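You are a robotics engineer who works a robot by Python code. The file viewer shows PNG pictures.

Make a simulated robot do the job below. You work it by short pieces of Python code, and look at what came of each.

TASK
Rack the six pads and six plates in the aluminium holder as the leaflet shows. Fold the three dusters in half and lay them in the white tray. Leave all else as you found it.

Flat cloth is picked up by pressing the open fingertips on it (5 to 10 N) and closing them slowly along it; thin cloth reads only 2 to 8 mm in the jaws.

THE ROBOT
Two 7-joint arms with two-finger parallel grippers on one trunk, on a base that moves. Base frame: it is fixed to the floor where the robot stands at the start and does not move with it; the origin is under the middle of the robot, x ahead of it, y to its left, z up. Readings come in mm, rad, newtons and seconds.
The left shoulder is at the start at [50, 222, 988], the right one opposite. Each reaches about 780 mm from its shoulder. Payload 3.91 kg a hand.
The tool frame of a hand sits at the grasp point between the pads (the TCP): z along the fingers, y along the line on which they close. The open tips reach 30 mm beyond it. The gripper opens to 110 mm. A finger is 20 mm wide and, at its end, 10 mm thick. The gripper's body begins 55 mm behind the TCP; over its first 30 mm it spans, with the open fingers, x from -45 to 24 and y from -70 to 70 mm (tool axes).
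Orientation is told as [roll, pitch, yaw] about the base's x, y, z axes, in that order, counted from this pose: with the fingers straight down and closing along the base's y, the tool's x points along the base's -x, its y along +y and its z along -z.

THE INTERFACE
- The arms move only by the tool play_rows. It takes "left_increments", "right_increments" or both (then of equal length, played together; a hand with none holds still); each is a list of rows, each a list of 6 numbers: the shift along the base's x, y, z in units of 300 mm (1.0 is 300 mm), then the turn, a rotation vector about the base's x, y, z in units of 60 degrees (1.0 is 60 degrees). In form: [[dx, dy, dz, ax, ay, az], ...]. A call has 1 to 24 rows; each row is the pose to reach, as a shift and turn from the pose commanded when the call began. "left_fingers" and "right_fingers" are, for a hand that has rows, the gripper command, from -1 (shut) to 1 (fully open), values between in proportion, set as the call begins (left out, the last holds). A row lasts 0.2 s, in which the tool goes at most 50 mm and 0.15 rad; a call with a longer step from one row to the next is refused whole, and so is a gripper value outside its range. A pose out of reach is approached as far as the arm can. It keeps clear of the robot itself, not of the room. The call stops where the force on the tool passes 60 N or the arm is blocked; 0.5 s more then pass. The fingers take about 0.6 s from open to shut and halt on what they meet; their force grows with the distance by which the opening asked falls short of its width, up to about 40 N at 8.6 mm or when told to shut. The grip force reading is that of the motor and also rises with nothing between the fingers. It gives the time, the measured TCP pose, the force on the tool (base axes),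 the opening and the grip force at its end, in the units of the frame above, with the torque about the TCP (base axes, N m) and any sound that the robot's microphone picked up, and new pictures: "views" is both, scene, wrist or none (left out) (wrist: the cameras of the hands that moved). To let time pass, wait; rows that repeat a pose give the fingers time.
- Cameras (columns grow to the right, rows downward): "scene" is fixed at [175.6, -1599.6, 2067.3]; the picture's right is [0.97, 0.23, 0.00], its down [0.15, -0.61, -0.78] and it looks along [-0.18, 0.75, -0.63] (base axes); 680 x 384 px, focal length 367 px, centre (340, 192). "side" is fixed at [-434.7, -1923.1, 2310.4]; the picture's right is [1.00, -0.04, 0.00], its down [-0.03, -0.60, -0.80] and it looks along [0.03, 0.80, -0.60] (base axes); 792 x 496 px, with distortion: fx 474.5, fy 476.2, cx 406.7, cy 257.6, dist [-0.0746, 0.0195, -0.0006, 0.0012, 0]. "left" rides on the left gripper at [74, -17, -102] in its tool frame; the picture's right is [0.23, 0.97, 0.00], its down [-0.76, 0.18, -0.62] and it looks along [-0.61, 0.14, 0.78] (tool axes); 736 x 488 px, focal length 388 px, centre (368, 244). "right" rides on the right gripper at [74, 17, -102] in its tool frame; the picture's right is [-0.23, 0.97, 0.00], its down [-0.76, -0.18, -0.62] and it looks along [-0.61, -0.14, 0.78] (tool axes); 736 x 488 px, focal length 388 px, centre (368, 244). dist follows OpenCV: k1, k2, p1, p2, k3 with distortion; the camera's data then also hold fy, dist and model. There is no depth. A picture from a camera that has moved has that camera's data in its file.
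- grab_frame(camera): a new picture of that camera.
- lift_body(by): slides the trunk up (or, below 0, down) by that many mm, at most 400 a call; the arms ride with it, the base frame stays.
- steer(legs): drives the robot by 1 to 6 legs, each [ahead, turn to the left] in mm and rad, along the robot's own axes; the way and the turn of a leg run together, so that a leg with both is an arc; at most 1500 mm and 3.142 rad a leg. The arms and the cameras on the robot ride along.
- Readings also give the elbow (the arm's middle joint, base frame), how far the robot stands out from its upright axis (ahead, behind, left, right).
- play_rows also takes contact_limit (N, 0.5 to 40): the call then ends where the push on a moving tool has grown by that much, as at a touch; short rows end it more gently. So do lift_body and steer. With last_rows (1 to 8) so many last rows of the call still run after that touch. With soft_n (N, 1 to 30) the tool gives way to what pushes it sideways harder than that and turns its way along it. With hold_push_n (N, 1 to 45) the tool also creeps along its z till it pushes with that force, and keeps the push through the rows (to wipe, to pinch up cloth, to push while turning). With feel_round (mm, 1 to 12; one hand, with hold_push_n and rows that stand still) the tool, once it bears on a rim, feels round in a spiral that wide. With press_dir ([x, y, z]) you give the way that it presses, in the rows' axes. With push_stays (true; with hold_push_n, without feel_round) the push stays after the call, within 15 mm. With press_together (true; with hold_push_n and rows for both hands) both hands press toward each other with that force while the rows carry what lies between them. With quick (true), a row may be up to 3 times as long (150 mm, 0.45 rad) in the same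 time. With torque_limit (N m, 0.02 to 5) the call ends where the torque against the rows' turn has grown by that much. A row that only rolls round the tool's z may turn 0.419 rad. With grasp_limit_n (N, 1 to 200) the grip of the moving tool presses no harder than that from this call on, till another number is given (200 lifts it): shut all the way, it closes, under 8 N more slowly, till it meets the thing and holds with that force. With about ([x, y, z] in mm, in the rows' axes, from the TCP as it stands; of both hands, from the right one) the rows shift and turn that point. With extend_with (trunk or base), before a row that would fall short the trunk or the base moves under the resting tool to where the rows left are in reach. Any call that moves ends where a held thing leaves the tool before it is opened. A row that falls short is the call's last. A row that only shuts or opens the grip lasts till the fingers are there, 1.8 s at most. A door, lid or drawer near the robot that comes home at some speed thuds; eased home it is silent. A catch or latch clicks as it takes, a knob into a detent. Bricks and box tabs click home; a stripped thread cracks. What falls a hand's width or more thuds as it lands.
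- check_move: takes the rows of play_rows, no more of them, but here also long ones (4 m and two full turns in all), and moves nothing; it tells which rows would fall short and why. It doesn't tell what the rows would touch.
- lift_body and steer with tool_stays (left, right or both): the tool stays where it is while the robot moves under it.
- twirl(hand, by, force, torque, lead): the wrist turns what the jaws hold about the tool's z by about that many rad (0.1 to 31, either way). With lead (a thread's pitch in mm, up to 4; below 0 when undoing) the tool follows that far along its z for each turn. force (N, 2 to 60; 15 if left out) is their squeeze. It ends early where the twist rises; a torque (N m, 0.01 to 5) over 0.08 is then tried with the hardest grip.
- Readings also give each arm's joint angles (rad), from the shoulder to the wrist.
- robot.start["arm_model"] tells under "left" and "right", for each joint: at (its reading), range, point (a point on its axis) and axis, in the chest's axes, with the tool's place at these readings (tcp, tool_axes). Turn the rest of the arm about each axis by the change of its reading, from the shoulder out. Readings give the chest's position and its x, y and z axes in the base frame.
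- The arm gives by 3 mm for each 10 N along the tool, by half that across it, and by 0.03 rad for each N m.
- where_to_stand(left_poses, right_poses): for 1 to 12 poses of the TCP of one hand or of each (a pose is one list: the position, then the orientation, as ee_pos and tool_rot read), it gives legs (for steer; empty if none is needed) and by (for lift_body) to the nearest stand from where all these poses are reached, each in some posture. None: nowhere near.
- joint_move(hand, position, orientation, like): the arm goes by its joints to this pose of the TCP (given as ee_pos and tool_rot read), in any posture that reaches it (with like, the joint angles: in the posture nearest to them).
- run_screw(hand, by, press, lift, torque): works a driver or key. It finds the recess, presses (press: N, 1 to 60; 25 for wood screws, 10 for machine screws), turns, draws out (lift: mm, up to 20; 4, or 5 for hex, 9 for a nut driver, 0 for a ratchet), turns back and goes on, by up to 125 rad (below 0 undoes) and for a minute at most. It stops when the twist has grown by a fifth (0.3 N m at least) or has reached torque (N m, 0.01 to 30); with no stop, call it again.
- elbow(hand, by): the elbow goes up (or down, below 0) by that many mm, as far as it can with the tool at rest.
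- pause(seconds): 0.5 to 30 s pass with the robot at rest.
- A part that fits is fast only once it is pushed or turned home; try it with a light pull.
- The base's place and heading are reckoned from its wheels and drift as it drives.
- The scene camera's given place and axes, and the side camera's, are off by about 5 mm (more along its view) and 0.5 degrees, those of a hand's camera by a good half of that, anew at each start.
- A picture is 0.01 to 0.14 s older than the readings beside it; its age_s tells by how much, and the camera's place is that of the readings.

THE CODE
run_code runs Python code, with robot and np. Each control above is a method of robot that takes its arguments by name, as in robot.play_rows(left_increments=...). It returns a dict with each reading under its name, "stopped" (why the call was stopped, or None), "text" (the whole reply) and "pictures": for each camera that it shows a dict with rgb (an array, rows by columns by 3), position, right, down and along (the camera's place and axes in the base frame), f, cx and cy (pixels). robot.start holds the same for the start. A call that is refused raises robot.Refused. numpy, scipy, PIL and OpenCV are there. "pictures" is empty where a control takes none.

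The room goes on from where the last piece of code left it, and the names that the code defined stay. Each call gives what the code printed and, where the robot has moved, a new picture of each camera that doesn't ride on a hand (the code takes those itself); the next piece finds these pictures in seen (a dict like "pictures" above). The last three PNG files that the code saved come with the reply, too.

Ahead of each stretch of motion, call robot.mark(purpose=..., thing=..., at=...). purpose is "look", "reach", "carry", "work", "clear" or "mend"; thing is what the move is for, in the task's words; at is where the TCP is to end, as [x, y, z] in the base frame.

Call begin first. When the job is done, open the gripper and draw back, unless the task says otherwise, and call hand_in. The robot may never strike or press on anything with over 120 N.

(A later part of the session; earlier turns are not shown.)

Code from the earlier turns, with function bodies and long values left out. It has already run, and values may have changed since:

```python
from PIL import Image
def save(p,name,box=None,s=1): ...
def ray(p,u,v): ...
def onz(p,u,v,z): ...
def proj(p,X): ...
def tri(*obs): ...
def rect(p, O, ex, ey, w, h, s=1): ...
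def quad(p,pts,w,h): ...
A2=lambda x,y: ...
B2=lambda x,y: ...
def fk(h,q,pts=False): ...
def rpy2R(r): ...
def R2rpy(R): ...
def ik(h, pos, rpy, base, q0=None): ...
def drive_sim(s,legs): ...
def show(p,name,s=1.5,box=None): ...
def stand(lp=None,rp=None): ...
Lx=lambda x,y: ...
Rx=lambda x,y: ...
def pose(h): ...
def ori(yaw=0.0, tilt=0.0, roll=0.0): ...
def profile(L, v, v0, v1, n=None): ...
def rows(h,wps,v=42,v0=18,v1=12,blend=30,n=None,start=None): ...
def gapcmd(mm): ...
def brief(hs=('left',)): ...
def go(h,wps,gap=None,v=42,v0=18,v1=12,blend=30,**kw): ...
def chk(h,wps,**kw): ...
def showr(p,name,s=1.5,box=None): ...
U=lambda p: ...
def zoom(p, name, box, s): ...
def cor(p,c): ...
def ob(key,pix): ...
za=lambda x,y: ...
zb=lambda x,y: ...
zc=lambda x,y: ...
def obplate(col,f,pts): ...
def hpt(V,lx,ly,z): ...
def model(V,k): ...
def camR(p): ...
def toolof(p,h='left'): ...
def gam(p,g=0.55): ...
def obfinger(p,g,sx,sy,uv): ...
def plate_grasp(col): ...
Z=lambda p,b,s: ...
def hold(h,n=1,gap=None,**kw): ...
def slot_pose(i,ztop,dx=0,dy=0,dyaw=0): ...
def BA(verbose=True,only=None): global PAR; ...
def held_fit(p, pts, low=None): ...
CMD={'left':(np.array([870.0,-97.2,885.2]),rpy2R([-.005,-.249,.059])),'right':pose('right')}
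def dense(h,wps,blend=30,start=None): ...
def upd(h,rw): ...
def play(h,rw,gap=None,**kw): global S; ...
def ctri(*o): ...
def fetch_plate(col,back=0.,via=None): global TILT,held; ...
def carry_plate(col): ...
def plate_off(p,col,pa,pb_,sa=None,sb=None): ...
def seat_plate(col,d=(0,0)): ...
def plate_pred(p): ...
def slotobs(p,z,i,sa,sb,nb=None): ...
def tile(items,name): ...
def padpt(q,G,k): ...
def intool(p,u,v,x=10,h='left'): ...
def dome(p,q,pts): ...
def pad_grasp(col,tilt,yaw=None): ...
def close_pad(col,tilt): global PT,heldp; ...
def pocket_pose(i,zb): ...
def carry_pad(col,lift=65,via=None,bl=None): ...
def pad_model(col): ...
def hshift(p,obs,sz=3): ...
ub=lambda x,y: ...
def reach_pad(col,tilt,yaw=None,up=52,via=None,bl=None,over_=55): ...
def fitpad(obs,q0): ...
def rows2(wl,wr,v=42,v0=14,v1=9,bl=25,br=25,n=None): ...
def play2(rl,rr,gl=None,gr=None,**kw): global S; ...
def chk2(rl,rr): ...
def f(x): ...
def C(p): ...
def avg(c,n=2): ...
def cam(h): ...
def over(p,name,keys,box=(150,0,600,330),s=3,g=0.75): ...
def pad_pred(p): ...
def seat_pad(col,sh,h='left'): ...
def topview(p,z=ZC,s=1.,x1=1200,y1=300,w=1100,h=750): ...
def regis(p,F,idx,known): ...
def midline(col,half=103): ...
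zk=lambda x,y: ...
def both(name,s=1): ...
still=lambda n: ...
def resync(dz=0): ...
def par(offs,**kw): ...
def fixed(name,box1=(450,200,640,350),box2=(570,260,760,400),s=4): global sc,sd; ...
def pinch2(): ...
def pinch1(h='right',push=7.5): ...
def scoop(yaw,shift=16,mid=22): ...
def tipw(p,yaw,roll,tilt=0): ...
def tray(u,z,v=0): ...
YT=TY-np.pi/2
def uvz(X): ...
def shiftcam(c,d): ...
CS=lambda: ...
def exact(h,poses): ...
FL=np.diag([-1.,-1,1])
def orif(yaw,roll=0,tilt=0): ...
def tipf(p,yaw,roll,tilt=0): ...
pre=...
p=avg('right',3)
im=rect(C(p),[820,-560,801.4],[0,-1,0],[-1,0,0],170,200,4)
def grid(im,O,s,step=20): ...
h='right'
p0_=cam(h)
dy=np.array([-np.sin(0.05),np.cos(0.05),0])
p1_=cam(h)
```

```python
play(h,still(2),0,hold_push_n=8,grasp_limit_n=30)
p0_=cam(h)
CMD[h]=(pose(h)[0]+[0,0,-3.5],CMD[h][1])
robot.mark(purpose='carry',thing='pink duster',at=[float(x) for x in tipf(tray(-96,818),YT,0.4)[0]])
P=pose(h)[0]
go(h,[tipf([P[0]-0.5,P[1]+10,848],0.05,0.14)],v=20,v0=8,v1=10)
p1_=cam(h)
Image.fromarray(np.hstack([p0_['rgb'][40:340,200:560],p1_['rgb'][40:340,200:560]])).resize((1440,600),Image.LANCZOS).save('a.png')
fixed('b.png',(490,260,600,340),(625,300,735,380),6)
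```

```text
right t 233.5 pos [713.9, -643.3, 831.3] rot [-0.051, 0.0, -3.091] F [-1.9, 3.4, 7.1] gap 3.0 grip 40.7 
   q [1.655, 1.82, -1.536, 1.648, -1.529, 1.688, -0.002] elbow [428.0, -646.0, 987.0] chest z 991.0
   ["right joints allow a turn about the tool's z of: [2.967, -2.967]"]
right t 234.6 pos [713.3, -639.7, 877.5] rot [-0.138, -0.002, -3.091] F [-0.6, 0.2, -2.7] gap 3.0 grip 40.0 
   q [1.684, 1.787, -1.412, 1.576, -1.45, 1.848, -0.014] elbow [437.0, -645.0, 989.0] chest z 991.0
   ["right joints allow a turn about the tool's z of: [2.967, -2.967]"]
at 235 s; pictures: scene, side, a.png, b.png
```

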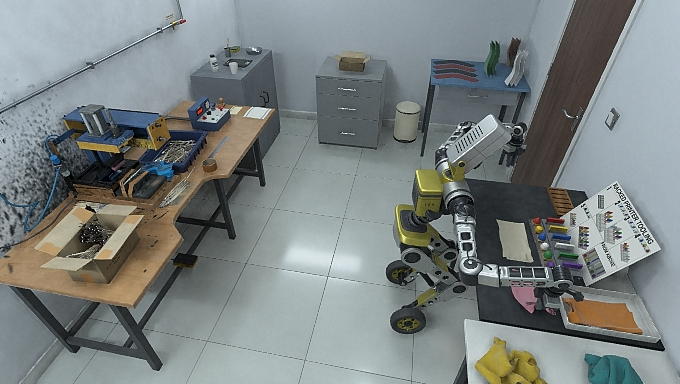

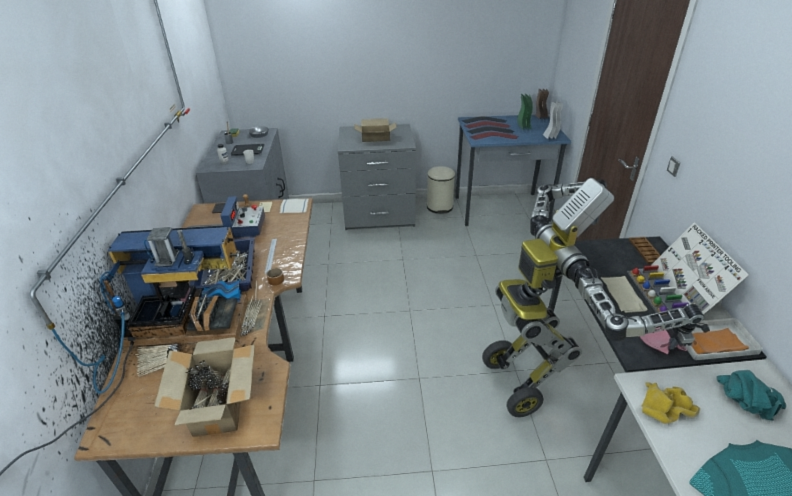

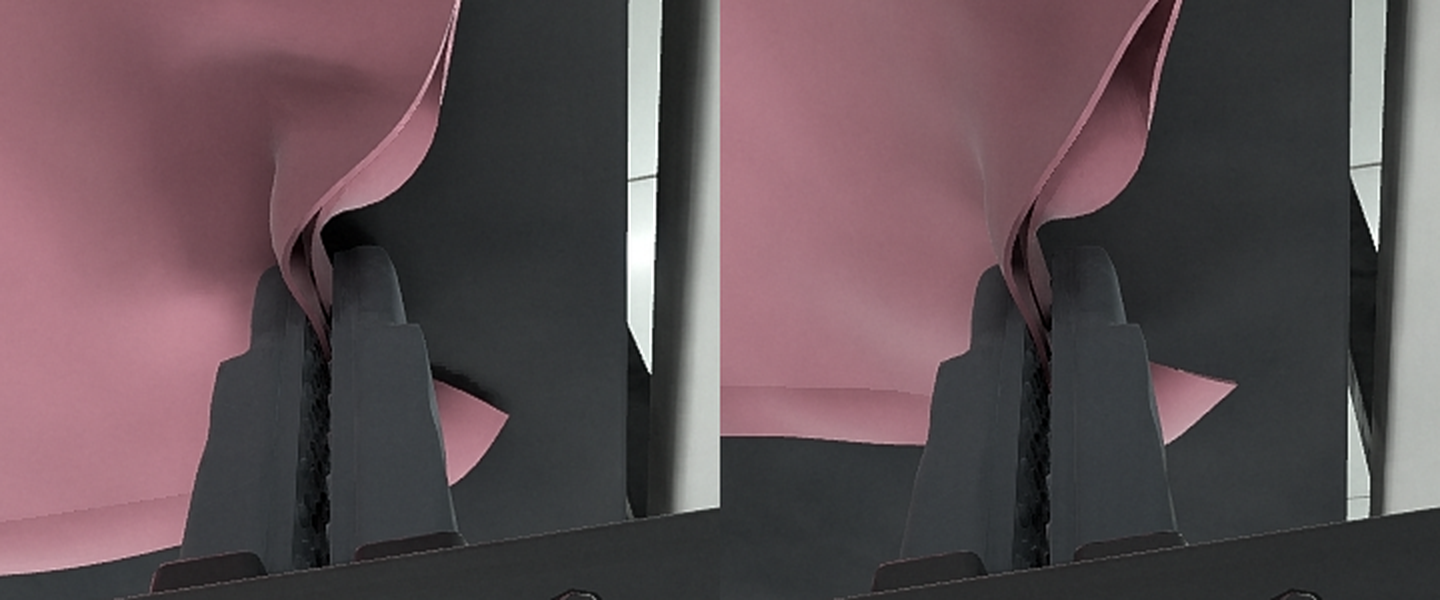

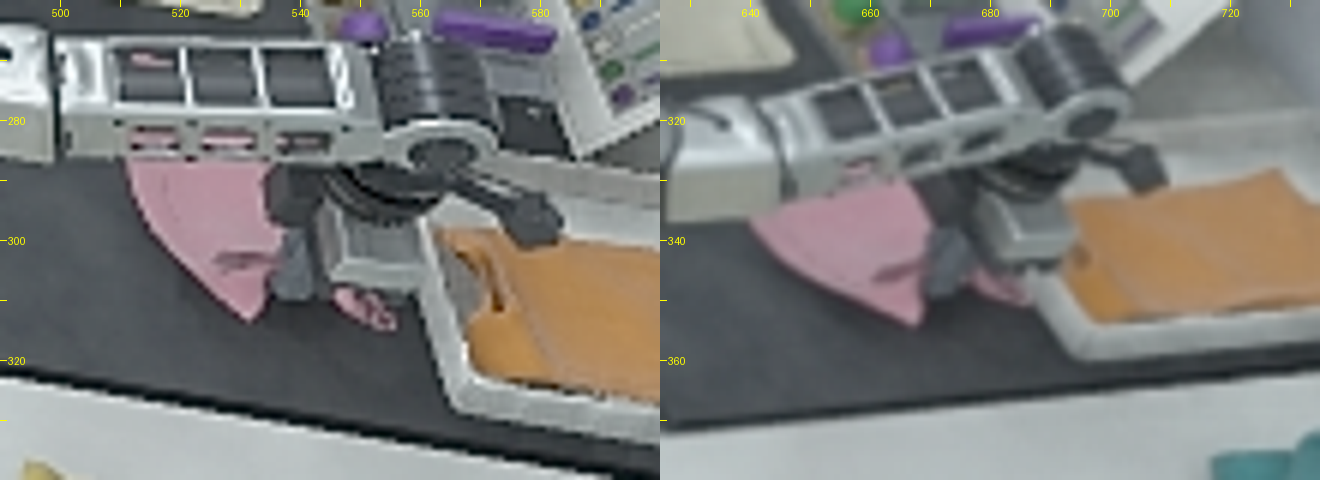

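```python
CMD[h]=(pose(h)[0],CMD[h][1])
wps=[tipf([711,-603,950],0.05,0.45),tipf([710,-565,1055],-0.1,0.85),tipf([760,-555,1100],-0.75,1.0),tipf(tray(-60,1100),YT+0.1,1.1),tipf(tray(118,1058),YT,1.15)]
rw=rows(h,wps,44,12,6,30);print(len(rw))
if len(rw)<=24:
    t=robot.check_move(right_increments=rw)['text'];print(t[:300])
```

```text
23
every row is in reach
at 235 s; pictures: scene, side
```

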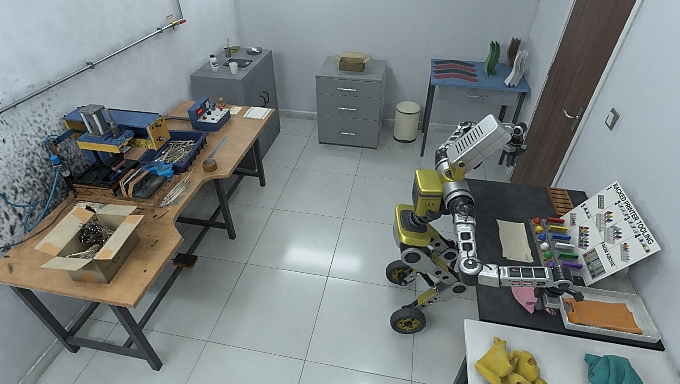

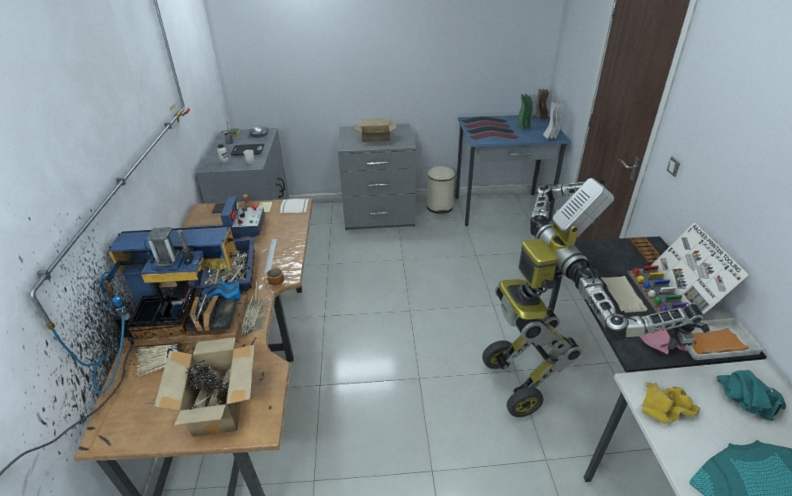

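```python
play(h,rw)
import time; time.sleep(1.0)
fixed('b.png',(530,200,680,355),(650,240,792,385),5)
p=cam(h); show(p,'a.png',1.5)
```

```text
right t 240.0 pos [1063.5, -572.3, 1069.8] rot [-1.145, 0.0, 1.625] F [-3.4, -1.5, 0.5] gap 3.0 grip 40.2 
   q [-0.71, 2.29, 0.346, 0.845, -0.499, 0.475, 1.173] elbow [607.0, -531.0, 1130.0] chest z 990.0
   ["right joints allow a turn about the tool's z of: [2.443, -4.363]"]
at 242 s; pictures: scene, side, b.png, a.png
```

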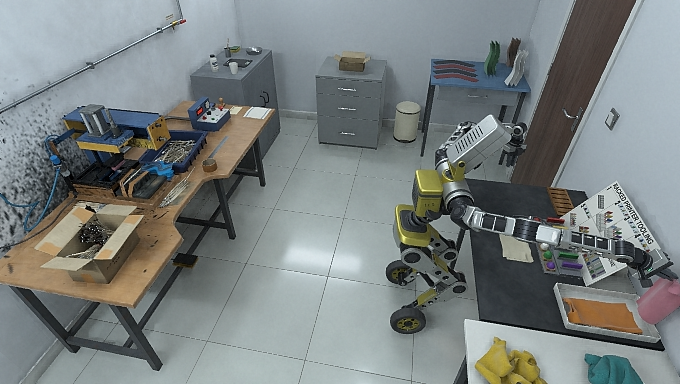

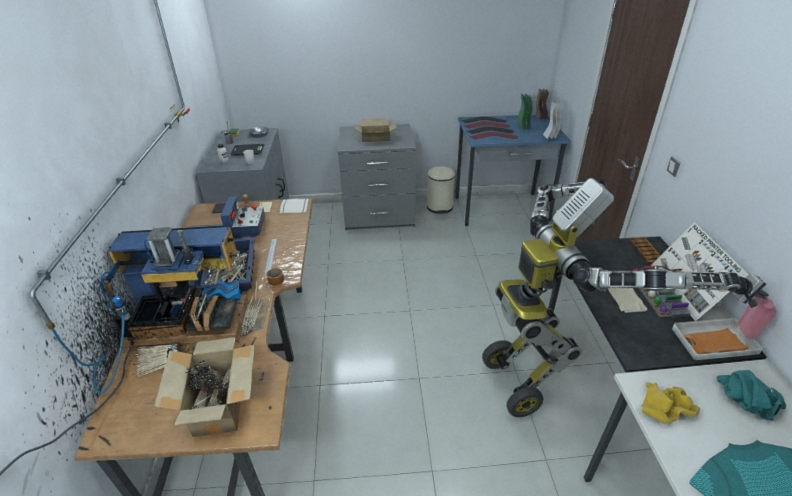

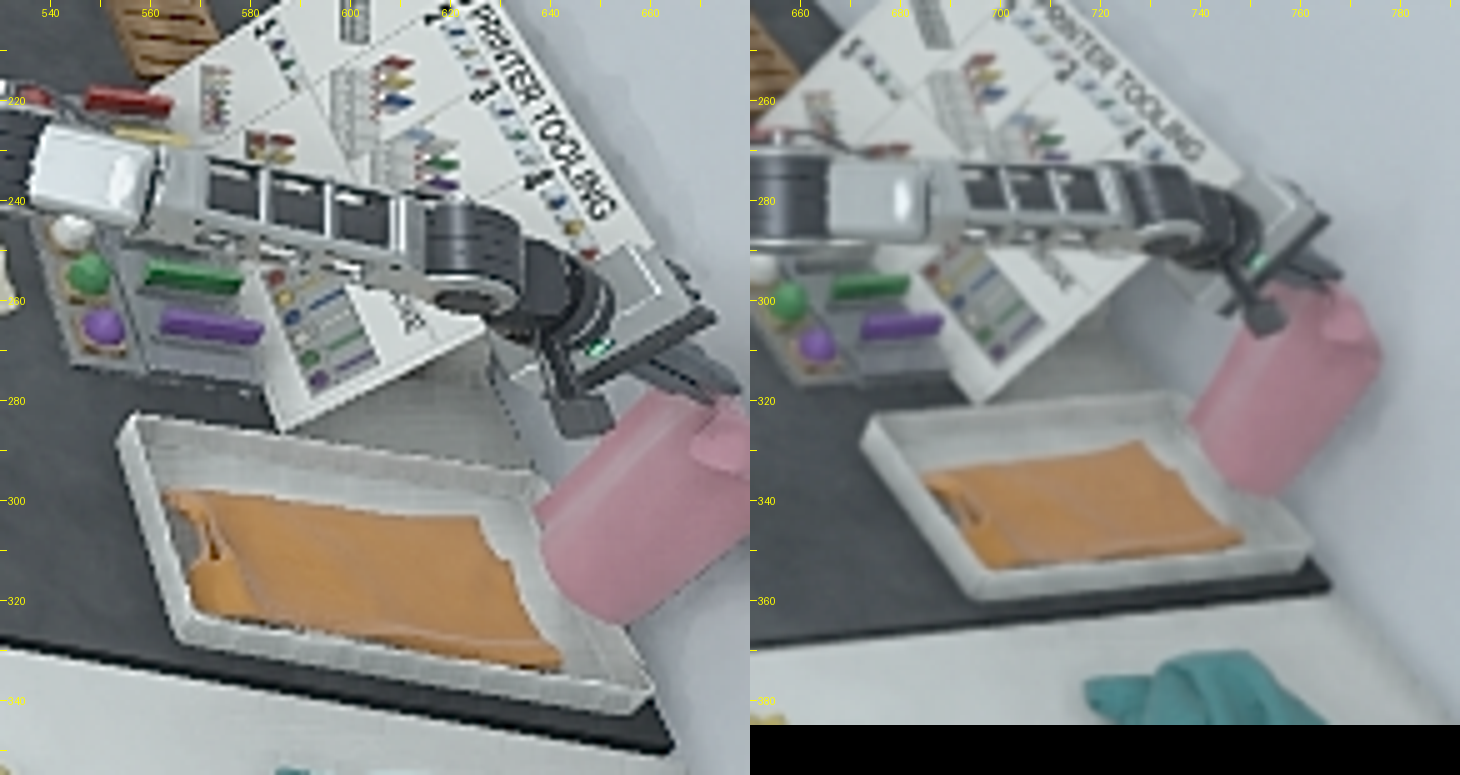

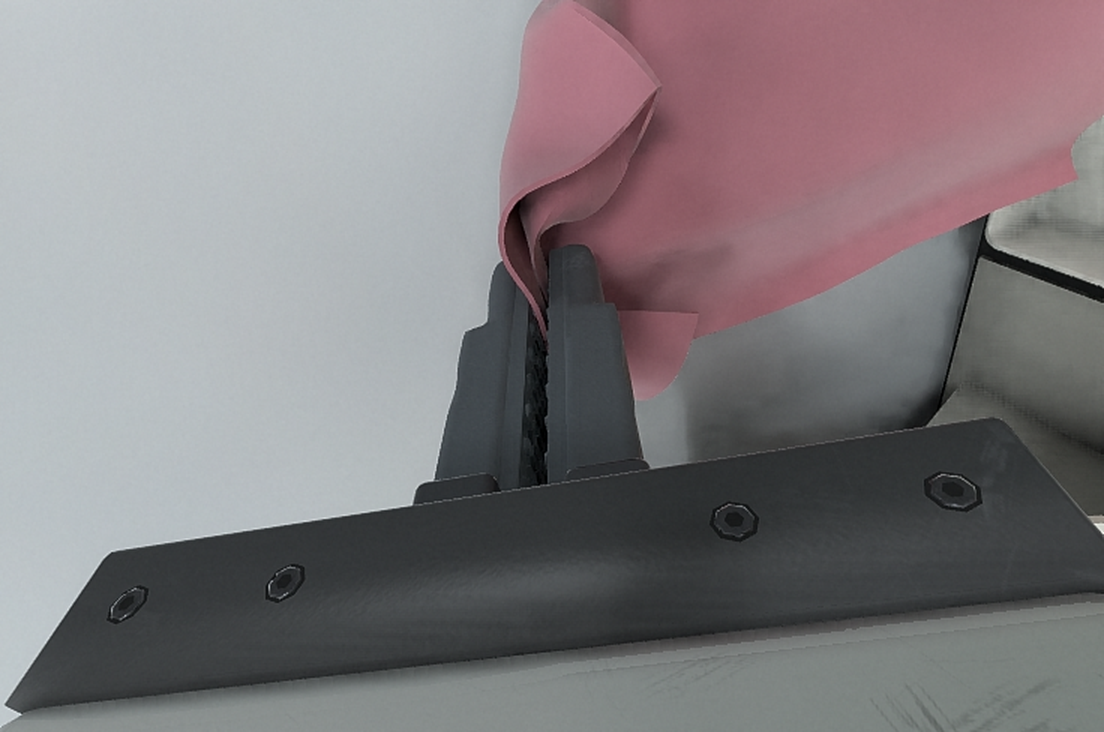

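```python
fixed('b.png',(615,265,680,345),(720,285,785,365),10)
A,B=CS()
for a_,b_ in [((637.5,303),(737.7,324)),((653,324.5),(753,339)),((641,317),(743,334))]:
    X,e=tri((A,*a_),(B,*b_));print(uvz(X).round(0),e)
p=avg(h,2);show(p,'a.png',4,(560,0,736,200))
for uv in [(1077/1.5,180/1.5),(1071/1.5,150/1.5)]:
    for a_,b_ in [((637.5,303),(737.7,324))]:
        X,e=tri((A,*a_),(B,*b_),(C(p),*uv));print(uvz(X).round(0),e)
```

```text
[124.  47. 848.] [2.2, 2.2]
[159. -26. 825.] [1.4, 1.4]
[121.  -5. 836.] [4.1, 4.1]
[115.  41. 856.] [4.3, 1.1, 4.1]
[113.  34. 861.] [1.1, 4.1, 3.0]
at 242 s; pictures: b.png, a.png
```

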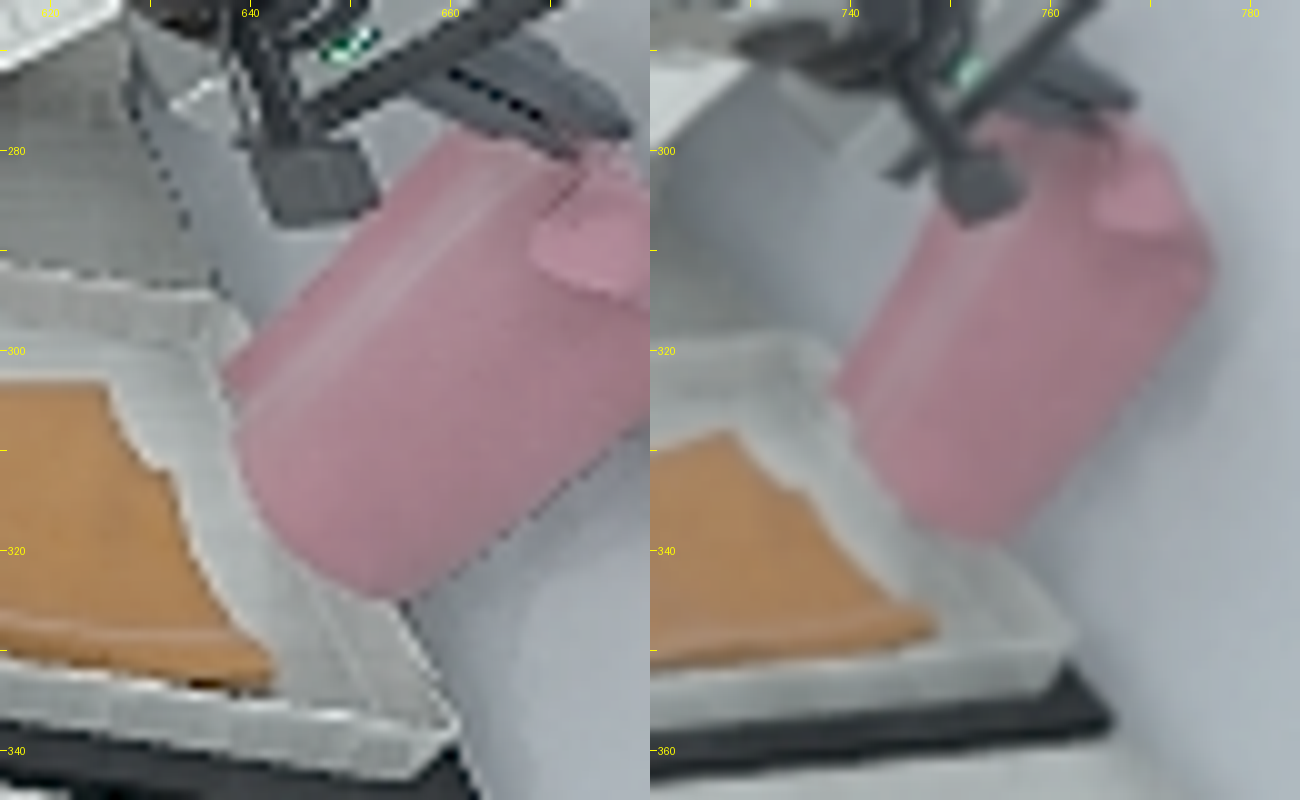

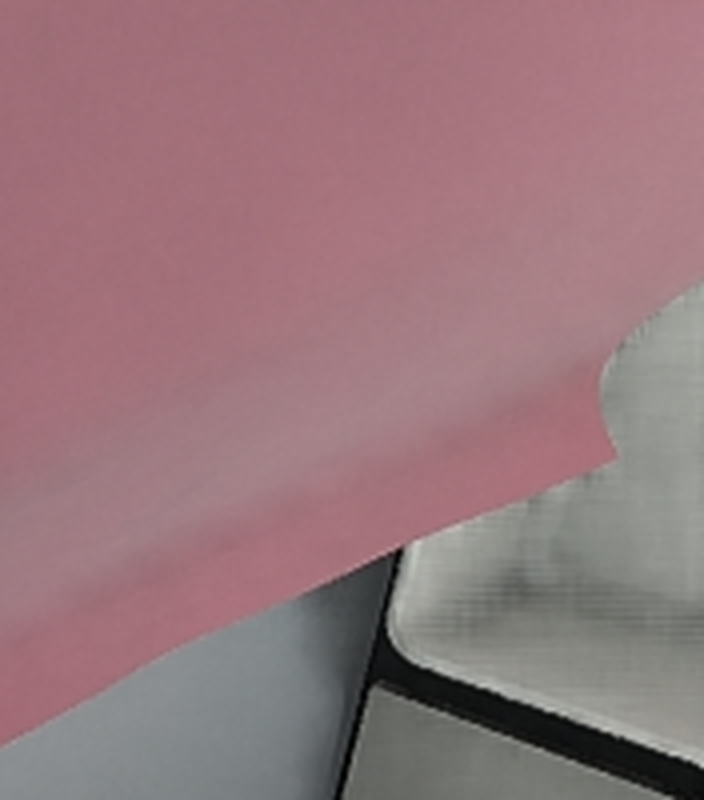

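```python
L=[(116,1052,1.15),(113,1040,1.15),(108,1028,1.13),(88,1017,1.08),(57,1002,1.0),(25,976,.92),(-6,945,.83),(-33,914,.74),(-56,889,.65),(-74,869,.57),(-86,857,.52),(-91,852,.5)]
rw=exact(h,[tipf(tray(u,z,0),YT,r) for u,z,r in L])
print(robot.check_move(right_increments=rw)['text'][:300])
play(h,rw)
fixed('b.png',(545,270,675,355),(662,300,777,375),6)
p=cam(h); show(p,'a.png',1.5)
```

```text
every row is in reach
right t 244.7 pos [866.7, -582.7, 877.7] rot [-0.499, -0.002, 1.621] F [-0.3, -1.6, -0.4] gap 3.0 grip 40.5 
   q [-0.183, 2.283, -0.405, 1.613, -0.689, 0.567, 1.414] elbow [518.0, -562.0, 1172.0] chest z 990.3
   ["right joints allow a turn about the tool's z of: [2.094, -4.712]"]
at 245 s; pictures: scene, side, b.png, a.png
```

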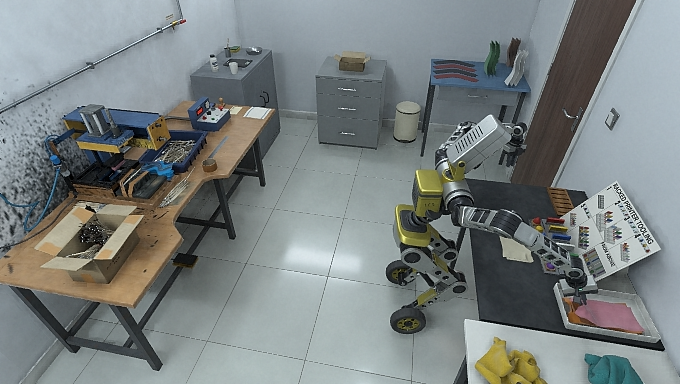

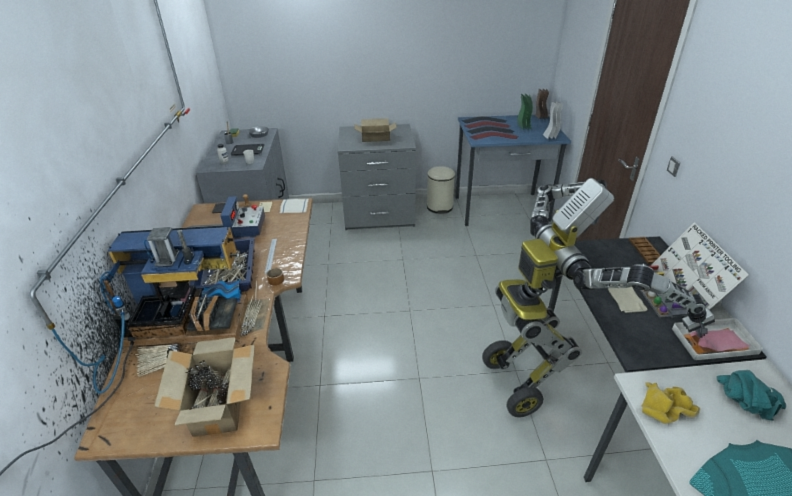

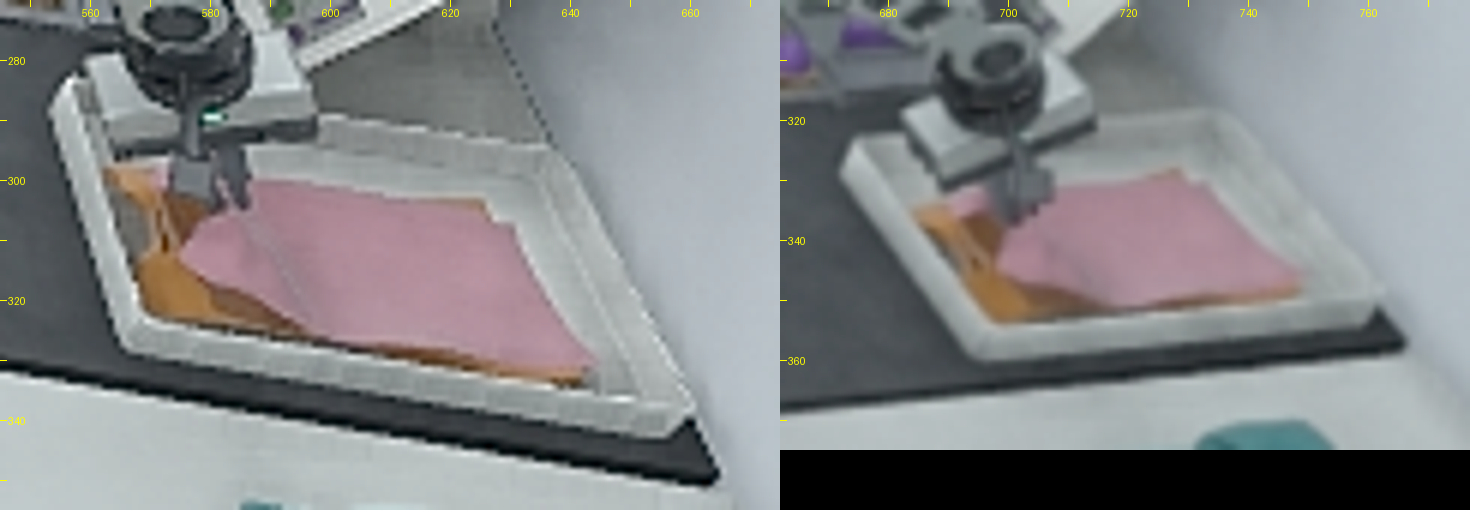

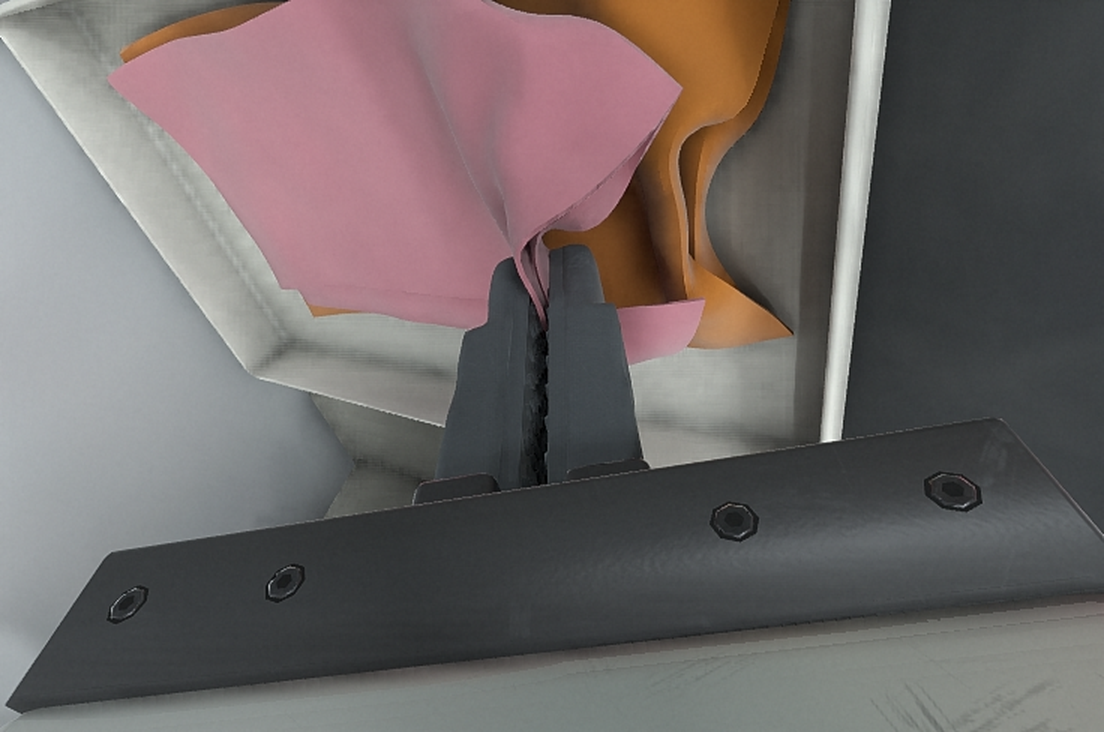

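```python
rw=exact(h,[tipf(tray(u,z,0),YT,r) for u,z,r in [(-94,842,.47),(-96,832,.44),(-97.5,823,.41),(-98,818.5,.4)]])
play(h,rw)
p0_=cam(h)
robot.mark(purpose='clear',thing='pink duster',at=[float(x) for x in tipf(tray(-114,868),YT,0.3)[0]])
rw=exact(h,[tipf(tray(u,z,0),YT,r) for u,z,r in [(-98,818.5,.4),(-99,818.5,.39),(-101,820,.38),(-106,829,.36),(-111,848,.33),(-114,868,.3)]])
play(h,rw,28)
fixed('b.png',(545,270,675,355),(662,300,777,375),6)
p=cam(h); show(p,'a.png',1.5); show(p0_,'c.png',1.2)
```

```text
right t 245.8 pos [863.1, -582.8, 845.6] rot [-0.407, 0.0, 1.62] F [-0.9, -0.5, -0.5] gap 3.0 grip 40.2 
   q [-0.298, 2.271, -0.361, 1.576, -0.686, 0.6, 1.417] elbow [539.0, -559.0, 1163.0] chest z 990.3
   ["right joints allow a turn about the tool's z of: [2.094, -4.712]"]
right t 247.7 pos [849.5, -583.6, 896.1] rot [-0.302, -0.002, 1.62] F [-0.2, -0.1, -1.3] gap 27.8 grip 0.0 
   q [-0.229, 2.339, -0.351, 1.513, -0.63, 0.846, 1.391] elbow [527.0, -548.0, 1183.0] chest z 990.2
   ["right joints allow a turn about the tool's z of: [1.92, -4.712]"]
at 248 s; pictures: scene, side, b.png, a.png, c.png
```

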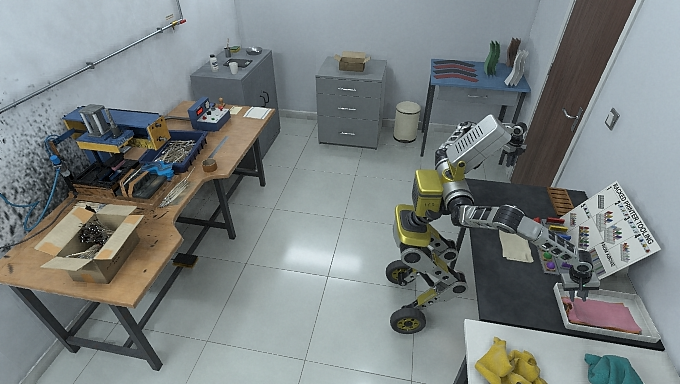

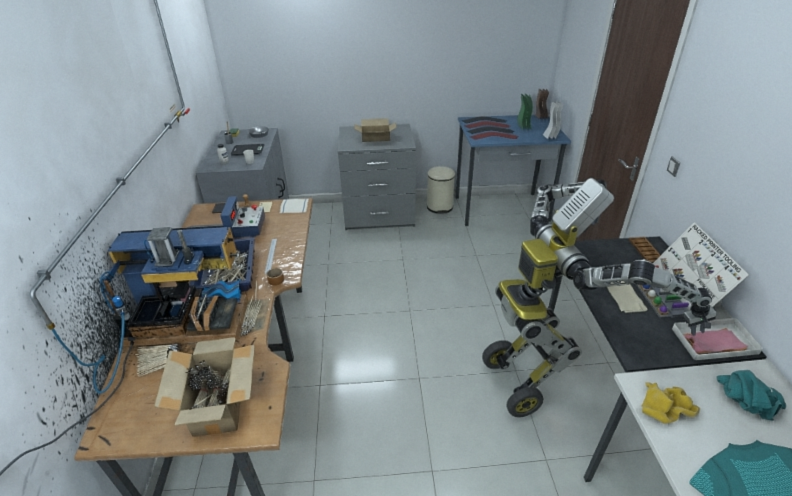

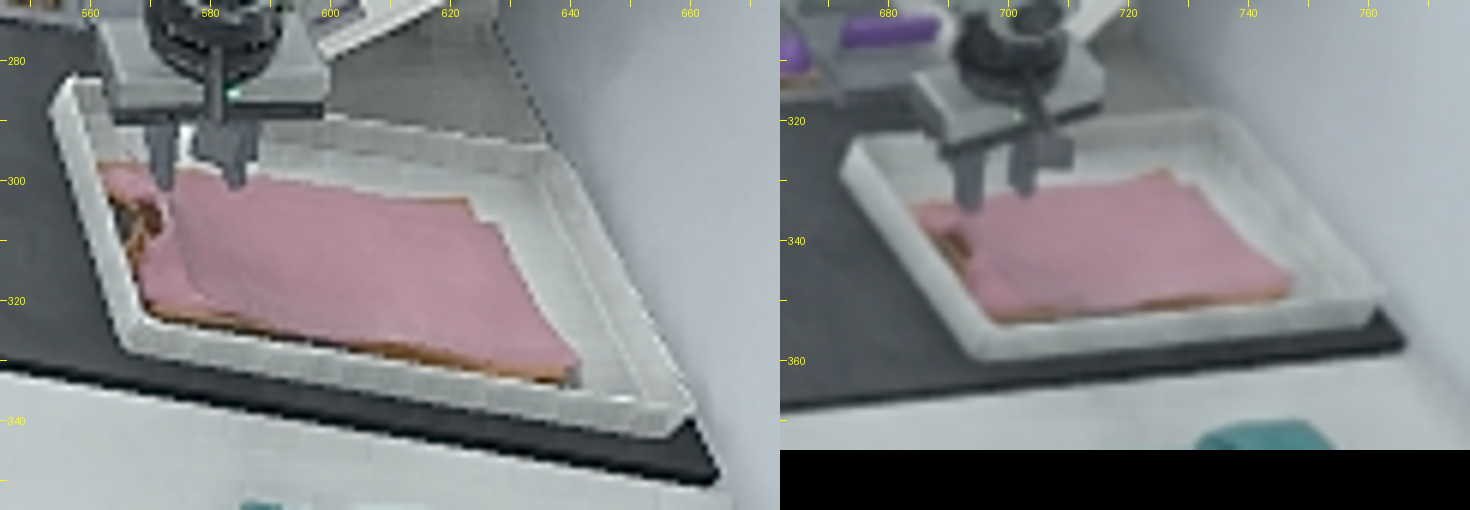

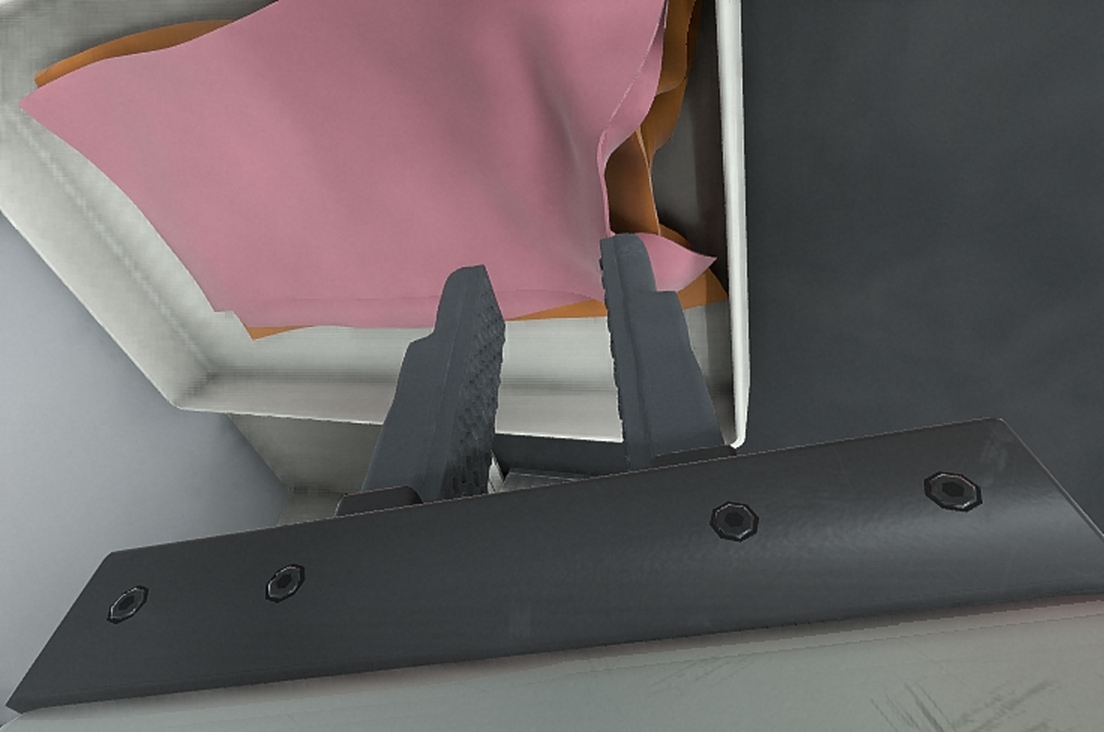

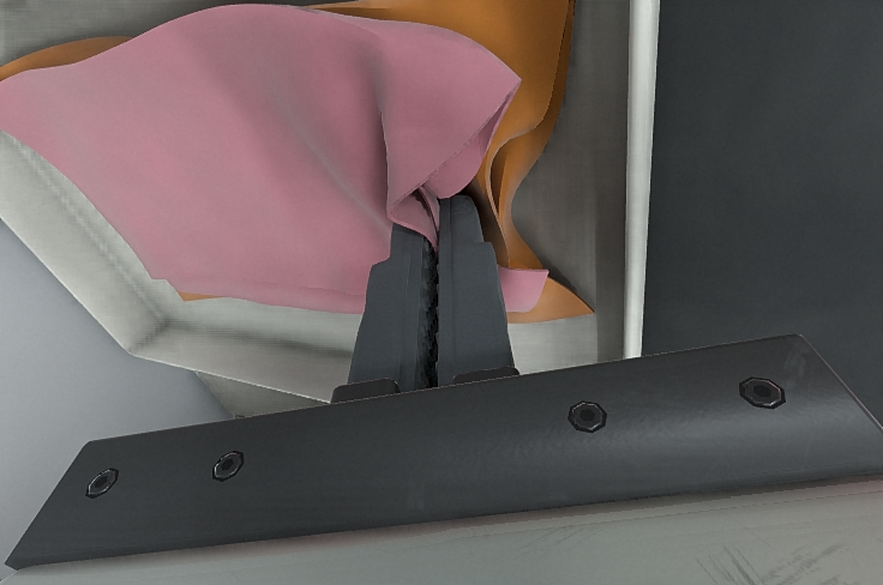

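```python
wps=[(np.array([800,-545,916.]),orif(-1.15,0.2)),(np.array([688,-345,890.]),orif(0.045,0.045))]
rw=rows(h,wps,45,18,12,30);t=robot.check_move(right_increments=rw)['text'];print(len(rw),t[:300])
seq=wps+[(np.array([688,-345,830.]),orif(0.045,0.045)),tipf([688,-325,848],0.045,0.14),tipf([686,-305,950],0.045,0.45),tipf([686,-300,1055],-0.1,0.85),tipf([745,-480,1102],-1.0,1.0),tipf(tray(-60,1100),YT+0.1,1.1),tipf(tray(118,1058),YT,1.15)]
t2=robot.check_move(right_increments=exact(h,seq))['text'];print(t2[:300])
if t.startswith('every') and t2.startswith('every'):
    robot.mark(purpose='reach',thing='cream duster',at=[688,-345,832])
    play(h,rw,42)
    p=avg('right',3); show(p,'a.png',1.5)
    grid(rect(C(p),[790,-240,801.4],[0,-1,0],[-1,0,0],170,200,4),[790,-240],4).save('b.png')
```

```text
15 every row is in reach
every row is in reach
right t 251.2 pos [687.4, -345.8, 888.9] rot [-0.045, -0.002, -3.096] F [0.5, -0.6, -1.8] gap 41.9 grip 0.1 
   q [-0.117, 2.33, 0.168, 2.267, -0.909, 1.089, 0.815] elbow [507.0, -547.0, 1193.0] chest z 990.0
   ["right joints allow a turn about the tool's z of: [2.269, -4.014]"]
at 251 s; pictures: scene, side, a.png, b.png
```

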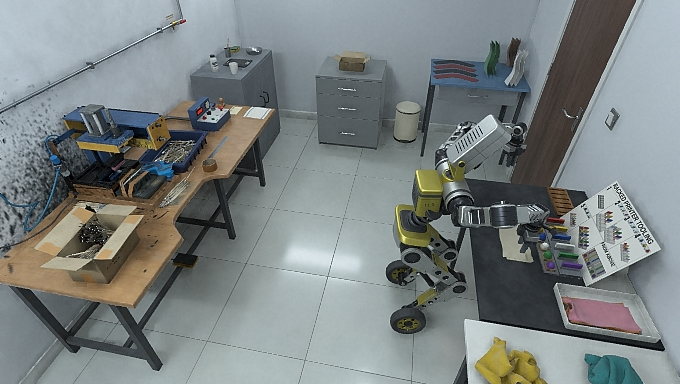

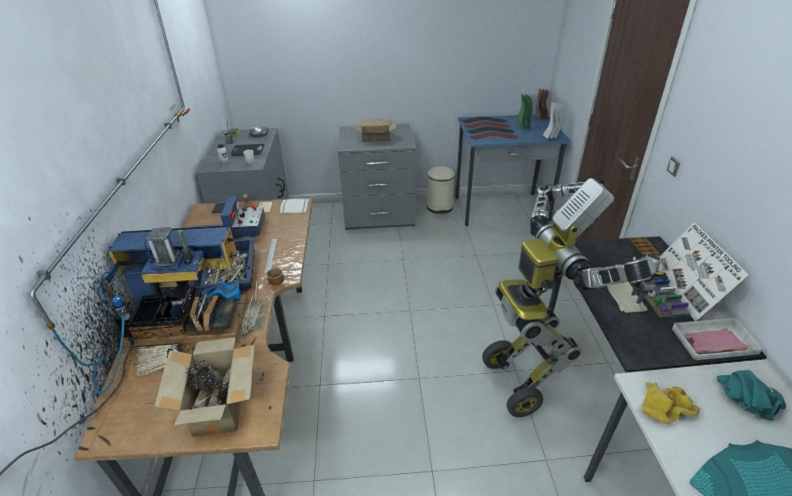

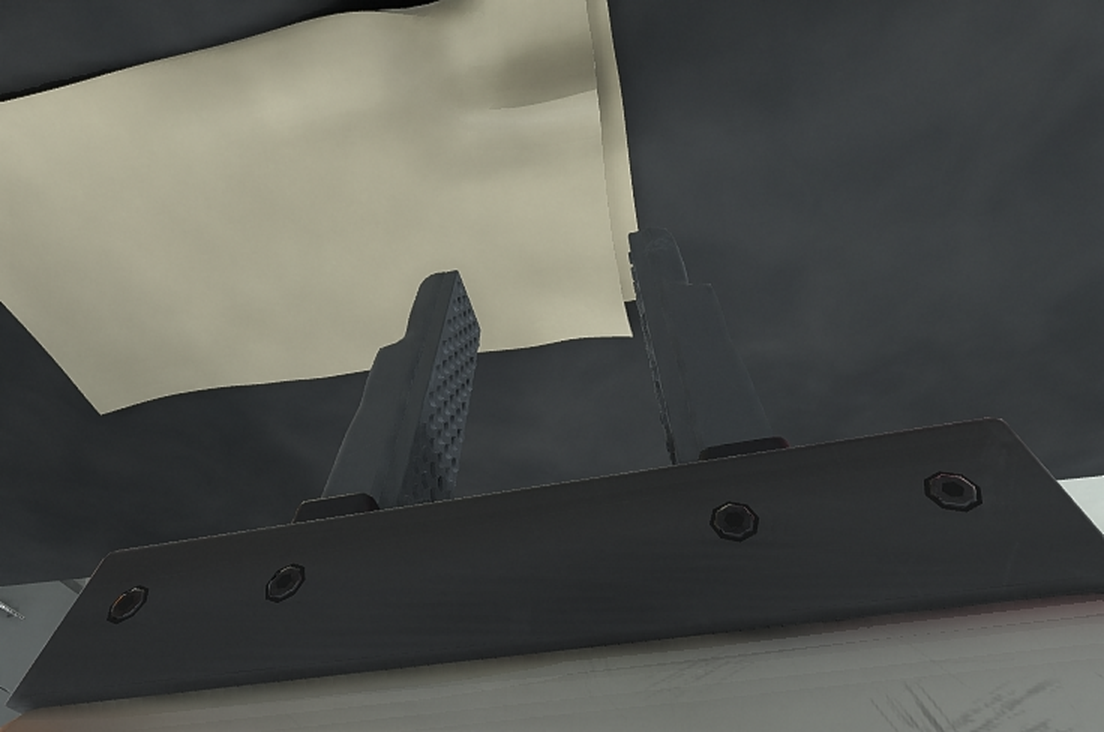

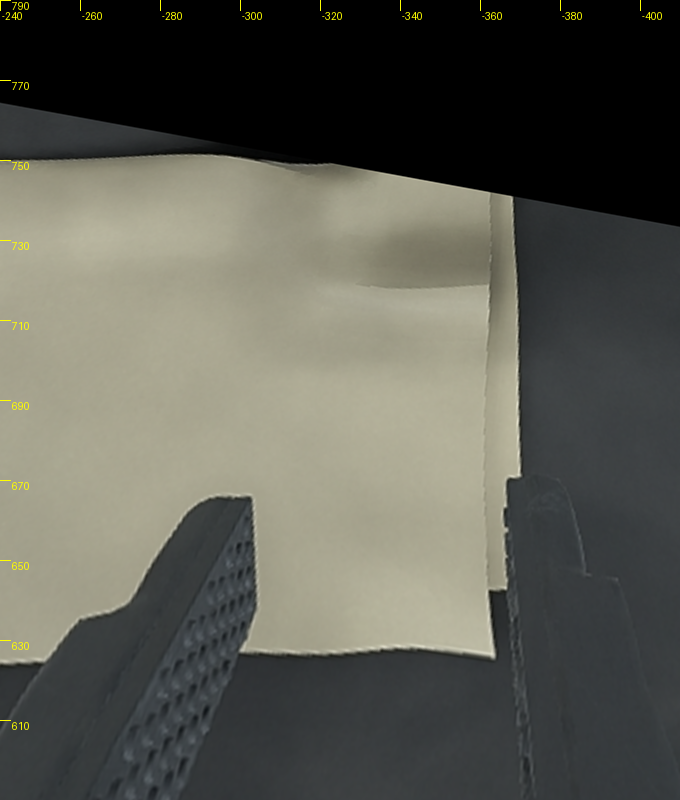

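```python
YC=0.025
go(h,[(np.array([689,-353.2,834.]),orif(YC,0.045))],v=30,v0=14,v1=6)
robot.mark(purpose='work',thing='cream duster',at=[689,-339,830])
play(h,still(3),hold_push_n=8.5)
p0_=cam(h)
dy=np.array([-np.sin(YC),np.cos(YC),0])
play(h,[list(dy*14*k/4/300)+[0,0,0] for k in range(1,5)],26,hold_push_n=8.5)
p1_=cam(h)
Image.fromarray(np.hstack([p0_['rgb'][40:340,200:560],p1_['rgb'][40:340,200:560]])).resize((1440,600),Image.LANCZOS).save('a.png')
```

```text
right t 252.5 pos [688.8, -353.0, 832.6] rot [-0.047, -0.005, -3.116] F [0.1, -1.2, -0.7] gap 41.9 grip 0.2 
   q [-0.255, 2.325, 0.089, 2.307, -1.065, 0.915, 0.883] elbow [533.0, -544.0, 1183.0] chest z 990.0
   ["right joints allow a turn about the tool's z of: [2.269, -4.014]"]
right t 253.2 pos [688.7, -352.9, 831.1] rot [-0.04, -0.002, -3.115] F [-1.1, -2.5, 10.8] gap 41.9 grip 0.1 
   q [-0.264, 2.33, 0.091, 2.309, -1.073, 0.906, 0.892] elbow [535.0, -542.0, 1184.0] chest z 990.2
   ["right joints allow a turn about the tool's z of: [2.269, -4.014]"]
right t 254.4 pos [688.9, -340.5, 831.1] rot [-0.044, 0.0, -3.114] F [-1.1, -6.5, 6.8] gap 24.6 grip 0.1 
   q [-0.302, 2.36, 0.141, 2.311, -1.061, 0.887, 0.927] elbow [543.0, -533.0, 1188.0] chest z 990.0
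   ["right joints allow a turn about the tool's z of: [2.094, -4.014]"]
at 254 s; pictures: scene, side, a.png
```

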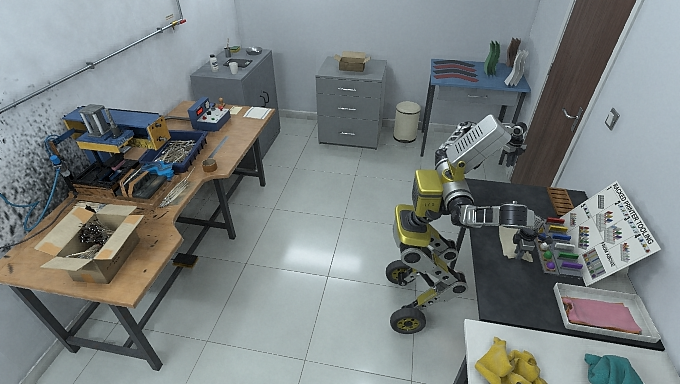

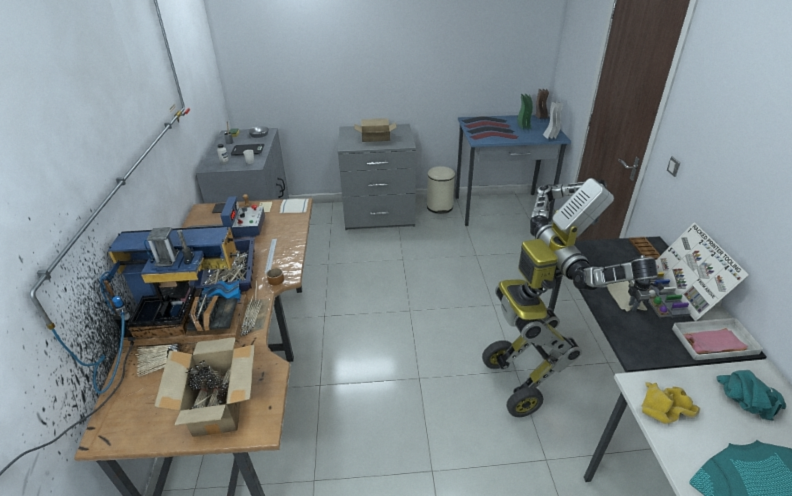

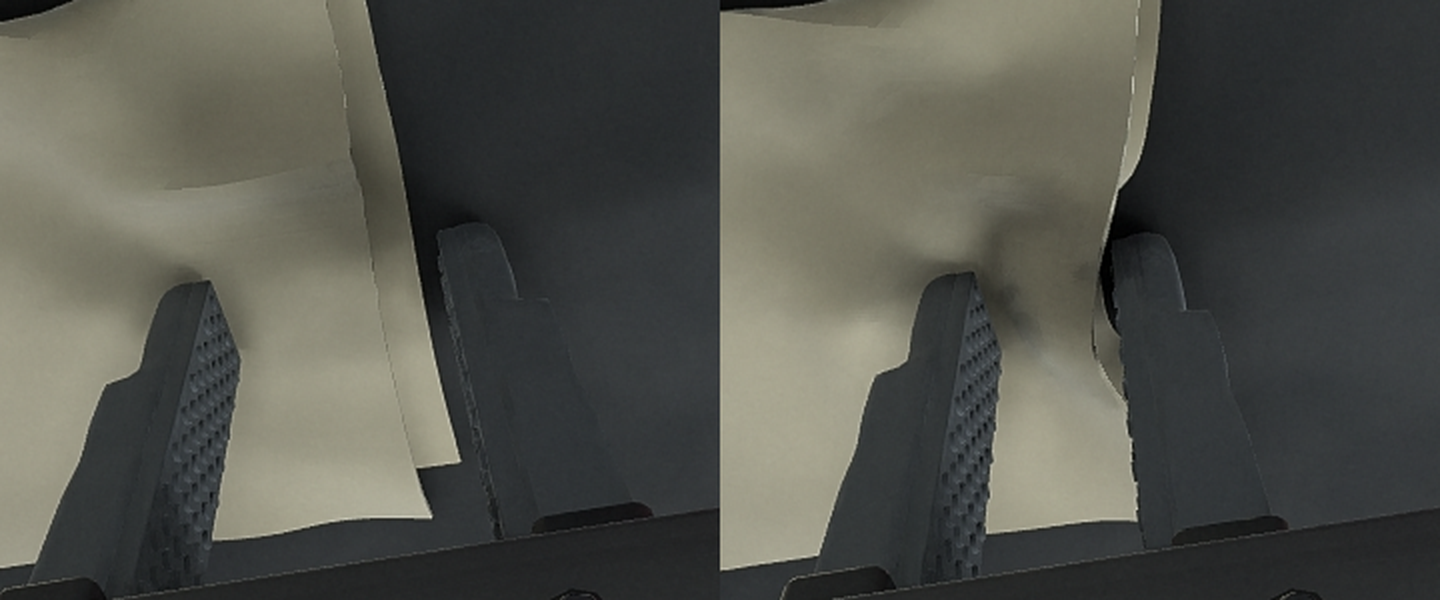

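```python
play(h,still(2),0,hold_push_n=8,grasp_limit_n=30)
p0_=cam(h)
CMD[h]=(pose(h)[0]+[0,0,-3.5],CMD[h][1])
robot.mark(purpose='carry',thing='cream duster',at=[float(x) for x in tipf(tray(-86,824),YT,0.4)[0]])
P=pose(h)[0]
go(h,[tipf([P[0]-0.5,P[1]+10,848],YC,0.14)],v=20,v0=8,v1=10)
p1_=cam(h)
Image.fromarray(np.hstack([p0_['rgb'][40:340,200:560],p1_['rgb'][40:340,200:560]])).resize((1440,600),Image.LANCZOS).save('a.png')
fixed('b.png',(480,205,590,285),(590,255,700,335),6)
```

```text
right t 255.9 pos [689.0, -339.1, 831.2] rot [-0.051, 0.002, -3.112] F [0.0, -2.7, 8.6] gap 9.2 grip 26.4 
   q [-0.302, 2.356, 0.143, 2.311, -1.061, 0.883, 0.925] elbow [543.0, -534.0, 1187.0] chest z 990.0
   ["right joints allow a turn about the tool's z of: [2.094, -4.014]"]
right t 257.2 pos [687.6, -333.1, 878.0] rot [-0.138, 0.002, -3.114] F [0.1, -0.8, -1.5] gap 8.1 grip 28.1 
   q [-0.154, 2.225, 0.202, 2.281, -0.953, 1.066, 0.867] elbow [514.1, -566.0, 1168.0] chest z 989.4
   ["right joints allow a turn about the tool's z of: [2.443, -4.014]"]
at 258 s; pictures: scene, side, a.png, b.png
```

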